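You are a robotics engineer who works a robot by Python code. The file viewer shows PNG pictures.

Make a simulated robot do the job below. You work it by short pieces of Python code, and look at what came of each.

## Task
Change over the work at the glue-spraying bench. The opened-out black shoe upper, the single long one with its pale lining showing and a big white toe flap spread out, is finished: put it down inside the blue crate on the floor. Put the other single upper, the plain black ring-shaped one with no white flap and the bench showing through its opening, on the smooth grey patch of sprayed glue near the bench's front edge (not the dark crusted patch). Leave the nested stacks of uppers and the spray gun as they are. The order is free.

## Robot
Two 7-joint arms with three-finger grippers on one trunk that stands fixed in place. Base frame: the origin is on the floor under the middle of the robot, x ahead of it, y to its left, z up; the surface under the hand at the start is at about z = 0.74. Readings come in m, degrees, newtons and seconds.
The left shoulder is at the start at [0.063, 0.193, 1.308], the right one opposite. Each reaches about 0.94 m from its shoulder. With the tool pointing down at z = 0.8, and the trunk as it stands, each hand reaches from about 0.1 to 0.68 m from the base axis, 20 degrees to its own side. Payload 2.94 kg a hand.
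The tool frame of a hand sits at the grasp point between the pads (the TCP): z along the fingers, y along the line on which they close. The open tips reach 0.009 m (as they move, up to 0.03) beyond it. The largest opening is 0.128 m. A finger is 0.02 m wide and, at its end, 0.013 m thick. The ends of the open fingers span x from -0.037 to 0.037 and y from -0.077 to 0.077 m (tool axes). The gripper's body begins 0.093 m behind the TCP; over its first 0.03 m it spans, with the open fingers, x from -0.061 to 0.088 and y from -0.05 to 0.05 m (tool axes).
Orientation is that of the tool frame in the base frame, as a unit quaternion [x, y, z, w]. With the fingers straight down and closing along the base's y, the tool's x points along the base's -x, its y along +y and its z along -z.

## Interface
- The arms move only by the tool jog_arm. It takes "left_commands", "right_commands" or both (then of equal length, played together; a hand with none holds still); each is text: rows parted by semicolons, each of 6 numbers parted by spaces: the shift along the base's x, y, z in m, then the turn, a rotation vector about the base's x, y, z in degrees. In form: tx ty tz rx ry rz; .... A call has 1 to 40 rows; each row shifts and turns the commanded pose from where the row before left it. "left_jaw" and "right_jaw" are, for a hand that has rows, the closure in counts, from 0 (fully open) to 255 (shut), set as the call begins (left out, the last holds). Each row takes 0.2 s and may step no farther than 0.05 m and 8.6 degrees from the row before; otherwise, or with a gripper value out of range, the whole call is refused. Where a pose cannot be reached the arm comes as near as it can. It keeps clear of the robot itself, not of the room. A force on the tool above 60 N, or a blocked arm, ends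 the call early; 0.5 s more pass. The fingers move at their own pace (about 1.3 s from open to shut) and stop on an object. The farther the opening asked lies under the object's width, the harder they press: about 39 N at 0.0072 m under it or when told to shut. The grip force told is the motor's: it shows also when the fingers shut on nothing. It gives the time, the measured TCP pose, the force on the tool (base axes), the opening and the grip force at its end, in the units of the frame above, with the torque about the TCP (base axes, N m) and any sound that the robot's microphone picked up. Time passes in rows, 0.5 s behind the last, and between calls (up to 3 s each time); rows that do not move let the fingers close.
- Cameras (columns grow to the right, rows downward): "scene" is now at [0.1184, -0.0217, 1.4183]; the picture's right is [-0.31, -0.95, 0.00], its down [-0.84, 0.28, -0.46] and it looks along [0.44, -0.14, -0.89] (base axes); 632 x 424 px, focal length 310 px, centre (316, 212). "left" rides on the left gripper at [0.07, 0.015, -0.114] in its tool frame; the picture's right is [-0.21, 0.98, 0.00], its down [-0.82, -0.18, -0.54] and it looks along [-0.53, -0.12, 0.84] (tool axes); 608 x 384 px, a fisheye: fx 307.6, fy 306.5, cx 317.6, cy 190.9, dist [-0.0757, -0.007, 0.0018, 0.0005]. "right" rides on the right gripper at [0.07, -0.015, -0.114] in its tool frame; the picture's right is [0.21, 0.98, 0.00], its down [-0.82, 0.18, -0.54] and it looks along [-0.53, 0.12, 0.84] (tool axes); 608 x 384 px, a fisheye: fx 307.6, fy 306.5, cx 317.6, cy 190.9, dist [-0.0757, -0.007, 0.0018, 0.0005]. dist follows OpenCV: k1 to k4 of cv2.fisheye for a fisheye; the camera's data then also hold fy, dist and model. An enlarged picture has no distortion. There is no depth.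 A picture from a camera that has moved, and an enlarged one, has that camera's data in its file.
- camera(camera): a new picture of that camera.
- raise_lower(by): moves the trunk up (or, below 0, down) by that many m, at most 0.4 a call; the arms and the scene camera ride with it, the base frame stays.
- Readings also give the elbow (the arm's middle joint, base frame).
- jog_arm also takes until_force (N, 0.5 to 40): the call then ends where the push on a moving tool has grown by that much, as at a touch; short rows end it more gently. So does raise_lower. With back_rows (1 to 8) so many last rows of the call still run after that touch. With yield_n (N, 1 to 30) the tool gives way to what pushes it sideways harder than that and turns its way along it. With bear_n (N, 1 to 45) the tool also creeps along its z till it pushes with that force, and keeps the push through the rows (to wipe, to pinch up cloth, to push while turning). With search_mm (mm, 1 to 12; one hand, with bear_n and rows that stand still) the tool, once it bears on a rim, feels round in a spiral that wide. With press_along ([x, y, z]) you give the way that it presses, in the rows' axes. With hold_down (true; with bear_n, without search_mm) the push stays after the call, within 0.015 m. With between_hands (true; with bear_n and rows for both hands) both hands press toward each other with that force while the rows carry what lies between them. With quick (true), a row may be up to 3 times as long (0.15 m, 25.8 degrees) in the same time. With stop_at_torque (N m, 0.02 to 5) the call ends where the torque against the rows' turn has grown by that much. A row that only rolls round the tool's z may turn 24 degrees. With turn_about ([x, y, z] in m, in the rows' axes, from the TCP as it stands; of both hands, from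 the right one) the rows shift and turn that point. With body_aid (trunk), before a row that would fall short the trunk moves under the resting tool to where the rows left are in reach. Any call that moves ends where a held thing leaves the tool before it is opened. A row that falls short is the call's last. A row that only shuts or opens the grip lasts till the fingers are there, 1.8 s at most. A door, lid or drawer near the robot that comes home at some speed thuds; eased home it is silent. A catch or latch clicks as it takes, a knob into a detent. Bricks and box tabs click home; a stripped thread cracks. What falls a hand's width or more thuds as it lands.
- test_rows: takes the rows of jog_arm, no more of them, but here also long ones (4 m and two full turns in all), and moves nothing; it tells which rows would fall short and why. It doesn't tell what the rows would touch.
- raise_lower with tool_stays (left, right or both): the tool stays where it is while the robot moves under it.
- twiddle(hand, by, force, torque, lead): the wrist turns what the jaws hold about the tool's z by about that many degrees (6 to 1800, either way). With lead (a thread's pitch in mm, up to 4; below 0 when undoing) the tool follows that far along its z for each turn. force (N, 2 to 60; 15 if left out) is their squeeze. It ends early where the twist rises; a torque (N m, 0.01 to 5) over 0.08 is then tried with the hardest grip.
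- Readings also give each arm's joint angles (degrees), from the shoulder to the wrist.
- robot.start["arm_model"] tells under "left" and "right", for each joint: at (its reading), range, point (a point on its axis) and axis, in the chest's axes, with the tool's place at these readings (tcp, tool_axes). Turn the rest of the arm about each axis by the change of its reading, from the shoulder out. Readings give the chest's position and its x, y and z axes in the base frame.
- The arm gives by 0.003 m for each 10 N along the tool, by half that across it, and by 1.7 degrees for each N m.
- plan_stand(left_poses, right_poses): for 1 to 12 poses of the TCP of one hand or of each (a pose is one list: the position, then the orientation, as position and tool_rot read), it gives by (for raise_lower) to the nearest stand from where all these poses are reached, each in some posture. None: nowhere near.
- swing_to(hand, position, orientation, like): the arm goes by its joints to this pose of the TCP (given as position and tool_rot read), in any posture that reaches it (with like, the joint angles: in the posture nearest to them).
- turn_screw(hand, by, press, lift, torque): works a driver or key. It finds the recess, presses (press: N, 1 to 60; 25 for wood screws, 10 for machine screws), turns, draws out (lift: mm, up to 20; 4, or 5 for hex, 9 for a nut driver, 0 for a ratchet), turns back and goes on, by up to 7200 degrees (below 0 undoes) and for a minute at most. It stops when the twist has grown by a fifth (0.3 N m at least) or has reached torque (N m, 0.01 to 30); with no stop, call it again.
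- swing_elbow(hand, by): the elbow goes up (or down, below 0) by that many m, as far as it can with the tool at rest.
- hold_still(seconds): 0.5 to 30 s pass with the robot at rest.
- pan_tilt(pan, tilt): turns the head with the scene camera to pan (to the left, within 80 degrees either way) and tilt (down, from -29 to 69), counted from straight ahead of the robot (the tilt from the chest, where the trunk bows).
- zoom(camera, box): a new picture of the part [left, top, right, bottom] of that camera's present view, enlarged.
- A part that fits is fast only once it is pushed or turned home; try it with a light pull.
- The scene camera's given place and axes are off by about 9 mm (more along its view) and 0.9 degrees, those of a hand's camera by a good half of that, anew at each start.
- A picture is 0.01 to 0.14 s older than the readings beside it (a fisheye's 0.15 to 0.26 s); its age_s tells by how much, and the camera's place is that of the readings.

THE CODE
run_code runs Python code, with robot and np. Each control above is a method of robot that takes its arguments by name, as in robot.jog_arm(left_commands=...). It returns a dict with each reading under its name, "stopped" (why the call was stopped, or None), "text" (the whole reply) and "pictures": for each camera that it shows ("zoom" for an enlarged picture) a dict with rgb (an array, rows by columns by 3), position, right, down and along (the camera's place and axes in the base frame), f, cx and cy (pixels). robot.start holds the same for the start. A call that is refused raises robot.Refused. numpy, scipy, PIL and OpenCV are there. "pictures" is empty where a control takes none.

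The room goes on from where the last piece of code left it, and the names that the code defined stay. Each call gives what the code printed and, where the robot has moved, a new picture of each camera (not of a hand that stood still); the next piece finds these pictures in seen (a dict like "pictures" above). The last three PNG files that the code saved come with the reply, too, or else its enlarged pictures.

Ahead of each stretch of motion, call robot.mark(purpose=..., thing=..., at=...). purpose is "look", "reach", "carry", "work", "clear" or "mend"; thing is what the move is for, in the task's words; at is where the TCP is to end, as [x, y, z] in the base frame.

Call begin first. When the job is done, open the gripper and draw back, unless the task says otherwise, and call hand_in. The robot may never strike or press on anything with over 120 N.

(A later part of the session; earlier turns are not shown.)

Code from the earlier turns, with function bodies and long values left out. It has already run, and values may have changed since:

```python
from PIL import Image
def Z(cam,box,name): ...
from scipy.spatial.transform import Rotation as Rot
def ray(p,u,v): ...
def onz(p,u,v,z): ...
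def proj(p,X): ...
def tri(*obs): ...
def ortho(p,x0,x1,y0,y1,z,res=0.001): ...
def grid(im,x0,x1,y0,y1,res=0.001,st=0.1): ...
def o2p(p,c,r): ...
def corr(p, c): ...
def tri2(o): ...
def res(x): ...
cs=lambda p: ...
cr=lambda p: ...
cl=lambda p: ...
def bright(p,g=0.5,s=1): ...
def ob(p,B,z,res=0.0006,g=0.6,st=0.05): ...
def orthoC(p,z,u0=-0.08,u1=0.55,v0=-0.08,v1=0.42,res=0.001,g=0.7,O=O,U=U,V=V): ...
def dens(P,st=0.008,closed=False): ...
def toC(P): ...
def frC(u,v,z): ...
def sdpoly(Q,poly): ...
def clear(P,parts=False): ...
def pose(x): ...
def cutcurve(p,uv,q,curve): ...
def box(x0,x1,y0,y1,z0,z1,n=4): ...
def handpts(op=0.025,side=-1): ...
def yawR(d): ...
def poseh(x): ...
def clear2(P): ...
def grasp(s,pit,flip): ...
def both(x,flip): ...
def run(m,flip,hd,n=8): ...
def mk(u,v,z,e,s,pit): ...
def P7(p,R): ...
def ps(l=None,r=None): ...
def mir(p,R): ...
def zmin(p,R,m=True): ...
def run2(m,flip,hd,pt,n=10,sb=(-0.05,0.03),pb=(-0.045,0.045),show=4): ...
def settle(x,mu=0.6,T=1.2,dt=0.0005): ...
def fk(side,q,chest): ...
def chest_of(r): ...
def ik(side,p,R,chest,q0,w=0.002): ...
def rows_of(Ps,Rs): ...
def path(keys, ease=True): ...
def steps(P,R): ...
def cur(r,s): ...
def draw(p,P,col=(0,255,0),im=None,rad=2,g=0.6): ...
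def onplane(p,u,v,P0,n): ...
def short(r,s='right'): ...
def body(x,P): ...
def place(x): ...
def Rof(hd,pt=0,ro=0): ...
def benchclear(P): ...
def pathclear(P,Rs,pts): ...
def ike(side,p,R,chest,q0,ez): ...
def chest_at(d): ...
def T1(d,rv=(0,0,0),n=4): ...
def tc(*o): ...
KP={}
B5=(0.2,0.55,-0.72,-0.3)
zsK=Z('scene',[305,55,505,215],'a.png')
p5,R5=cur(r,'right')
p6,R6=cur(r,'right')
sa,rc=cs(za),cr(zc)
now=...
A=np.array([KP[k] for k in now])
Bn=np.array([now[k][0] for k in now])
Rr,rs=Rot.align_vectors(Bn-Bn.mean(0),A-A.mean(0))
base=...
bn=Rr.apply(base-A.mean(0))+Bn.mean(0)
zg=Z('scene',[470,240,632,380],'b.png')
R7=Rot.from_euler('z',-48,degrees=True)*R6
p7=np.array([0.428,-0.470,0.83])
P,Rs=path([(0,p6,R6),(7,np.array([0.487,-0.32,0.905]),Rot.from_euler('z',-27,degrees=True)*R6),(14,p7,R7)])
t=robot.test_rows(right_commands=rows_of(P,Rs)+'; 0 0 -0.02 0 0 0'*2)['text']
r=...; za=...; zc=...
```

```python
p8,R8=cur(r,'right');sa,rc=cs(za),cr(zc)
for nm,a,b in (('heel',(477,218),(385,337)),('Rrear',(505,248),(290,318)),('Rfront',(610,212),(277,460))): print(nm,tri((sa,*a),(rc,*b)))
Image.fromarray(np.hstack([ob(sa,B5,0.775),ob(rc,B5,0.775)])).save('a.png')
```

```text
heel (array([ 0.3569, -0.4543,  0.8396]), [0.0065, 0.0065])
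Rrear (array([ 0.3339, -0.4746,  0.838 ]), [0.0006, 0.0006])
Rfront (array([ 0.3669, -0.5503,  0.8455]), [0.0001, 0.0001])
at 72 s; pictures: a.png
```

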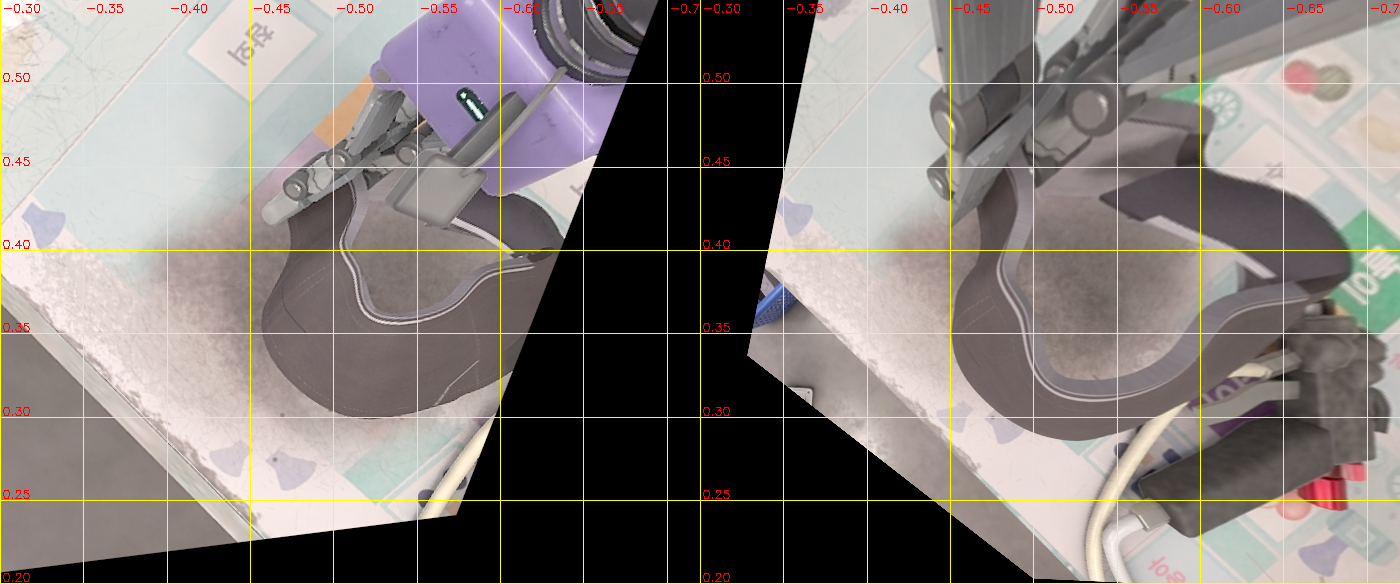

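```python
pE=np.array([0.436,-0.468,0.787]);d=pE-p8
robot.mark(purpose='carry',thing='the plain black ring-shaped upper',at=[float(v) for v in pE])
r=robot.jog_arm(right_commands='; '.join('%.5f %.5f %.5f 0 0 0'%tuple(d*w) for w in (0.3,0.35,0.23,0.12)));short(r)
if r['stopped'] is None:
    robot.mark(purpose='clear',thing='the plain black ring-shaped upper',at=[0.42,-0.45,0.98])
    r=robot.jog_arm(right_commands='0 0 0 0 0 0',right_jaw=175);short(r)
za=Z('scene',[470,220,632,380],'a.png');Image.fromarray(bright(za,0.6)).save('a.png')
zc=Z('right',[100,0,480,300],'c.png');Image.fromarray(bright(zc,0.6)).save('c.png')
```

```text
stopped: None | pos [0.4363, -0.467, 0.7873] F [-0.7, 0.5, 1.3] M [-0.03, -0.05, -0.03] open 0.0001 grip 8.1 q [51.8, 83.8, -77.6, 96.0, 69.2, -44.9, 86.8] elbow [0.1886, -0.5318, 1.2584]
stopped: None | pos [0.4353, -0.4668, 0.7847] F [0.3, -0.5, -0.5] M [0.0, -0.01, -0.01] open 0.0402 grip 0.1 q [51.7, 83.7, -77.6, 95.9, 69.0, -44.8, 86.9] elbow [0.189, -0.5333, 1.258]
at 74 s; pictures: scene, right, a.png, c.png
```

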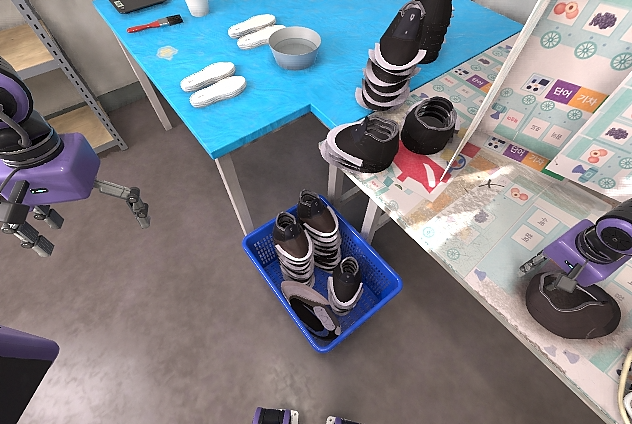

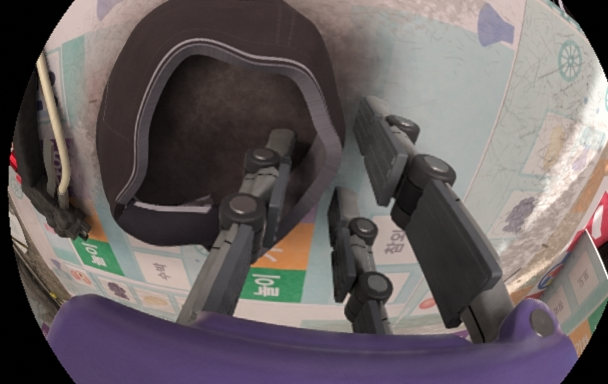

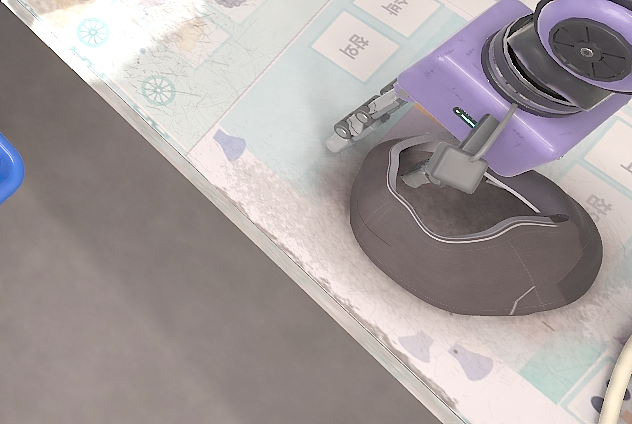

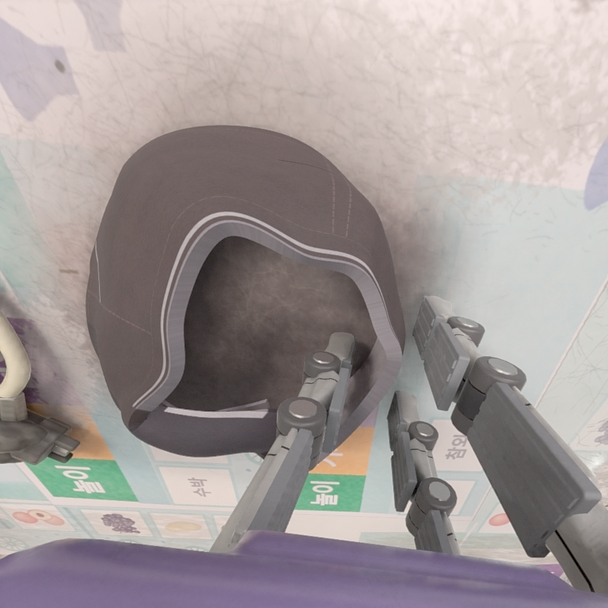

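```python
p9,R9=cur(r,'right');d=R9.apply([0,-0.003,-0.065])
r=robot.jog_arm(right_commands='; '.join('%.5f %.5f %.5f 0 0 0'%tuple(d*w) for w in (0.2,0.35,0.45)));short(r)
d=np.array([-0.005,0.01,0.14])
r=robot.jog_arm(right_commands='; '.join('%.5f %.5f %.5f 0 0 0'%tuple(d*w) for w in (0.2,0.26,0.26,0.19,0.09)),right_jaw=0);short(r)
za=Z('scene',[470,220,632,380],'a.png');zc=Z('right',[130,0,480,260],'c.png')
Image.fromarray(np.hstack([ob(cs(za),B5,0.7383,g=0.8),ob(cr(zc),B5,0.7383,g=0.8)])).save('a.png')
zK2=Z('scene',[305,55,505,215],'b.png');Image.fromarray(np.hstack([bright(zsK,0.7),bright(zK2,0.7)])).save('b.png')
```

```text
stopped: None | pos [0.4285, -0.4614, 0.8484] F [0.2, -1.1, 0.4] M [0.03, 0.04, 0.0] open 0.0402 grip 0.0 q [53.5, 91.4, -74.9, 105.1, 71.7, -49.1, 87.5] elbow [0.1676, -0.5458, 1.3013]
stopped: None | pos [0.4245, -0.4523, 0.9881] F [-0.3, 0.8, 0.2] M [-0.03, 0.01, 0.02] open 0.1276 grip 0.2 q [59.9, 105.2, -66.9, 116.5, 84.7, -59.7, 82.8] elbow [0.1278, -0.5443, 1.3838]
at 76 s; pictures: scene, right, c.png, a.png, b.png
```

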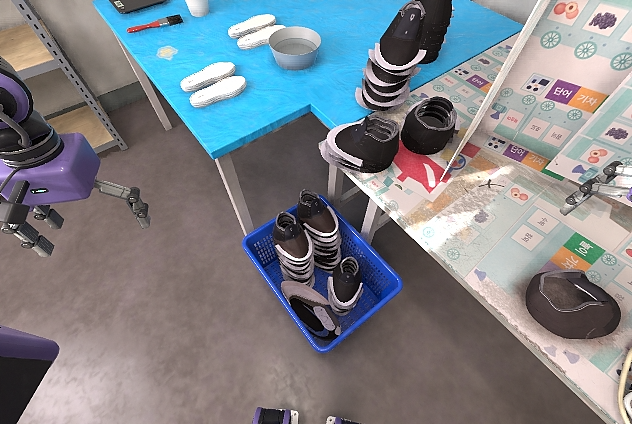

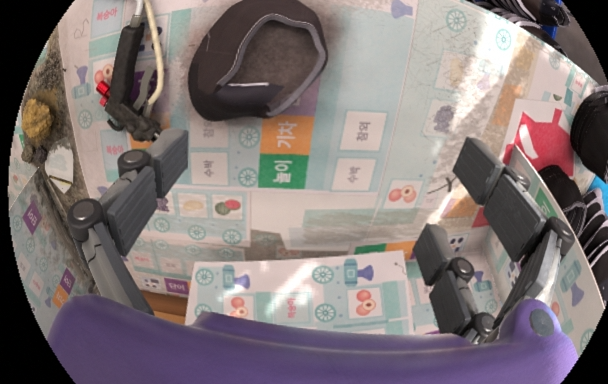

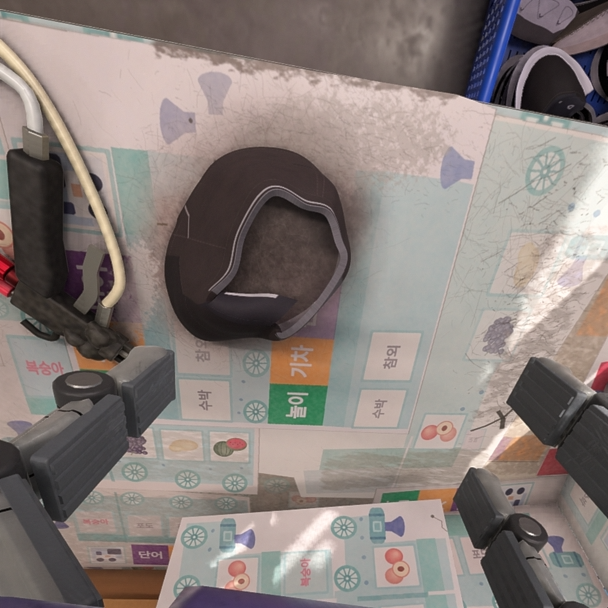

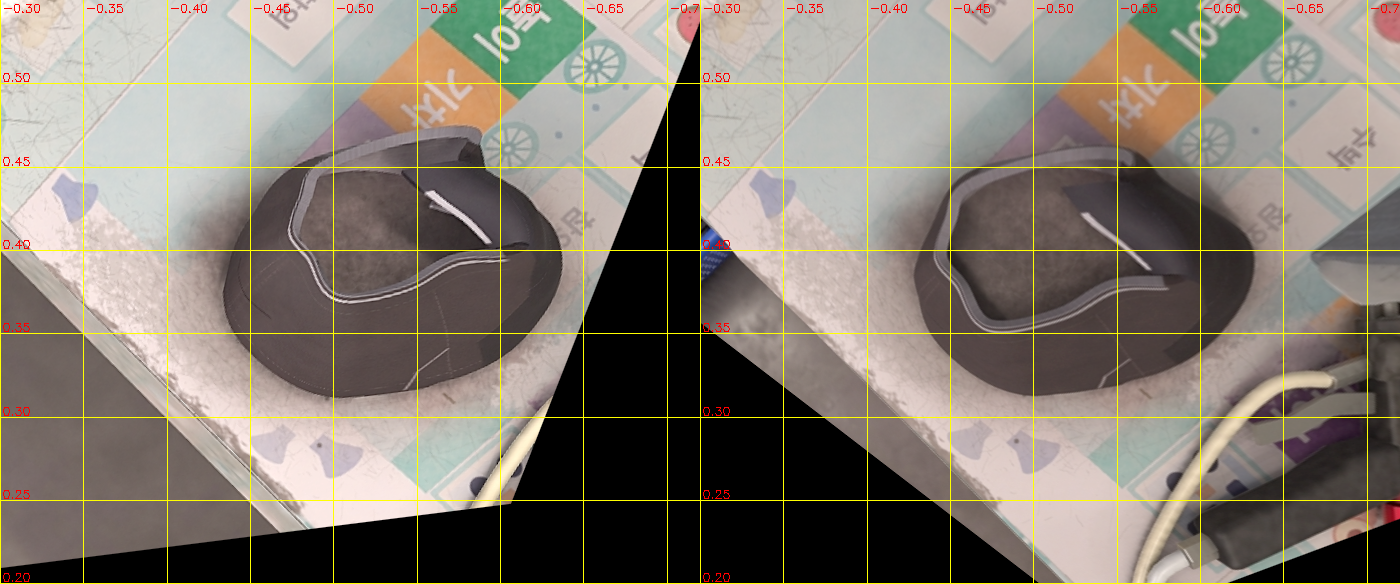

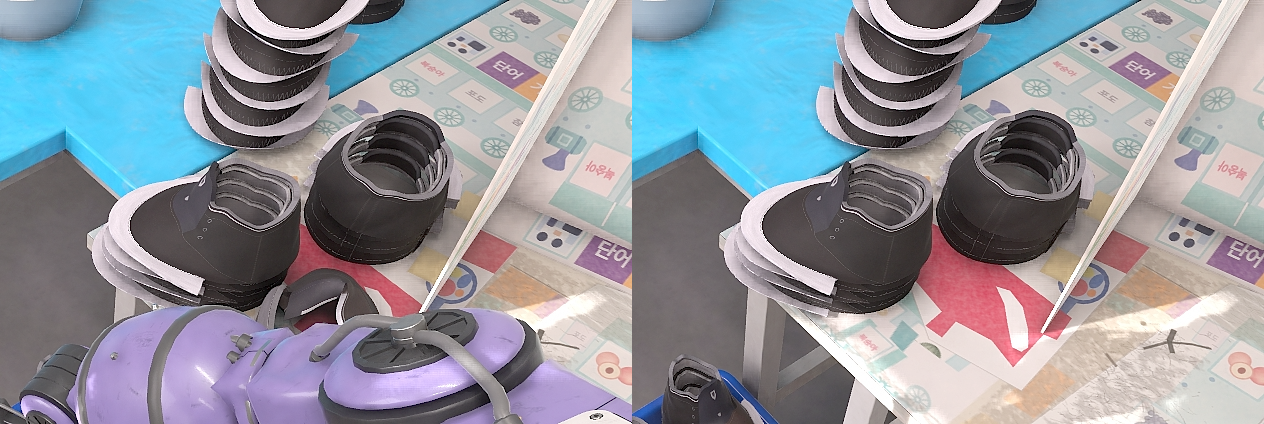

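Request:
hand_in()

```text
Handed in.
```

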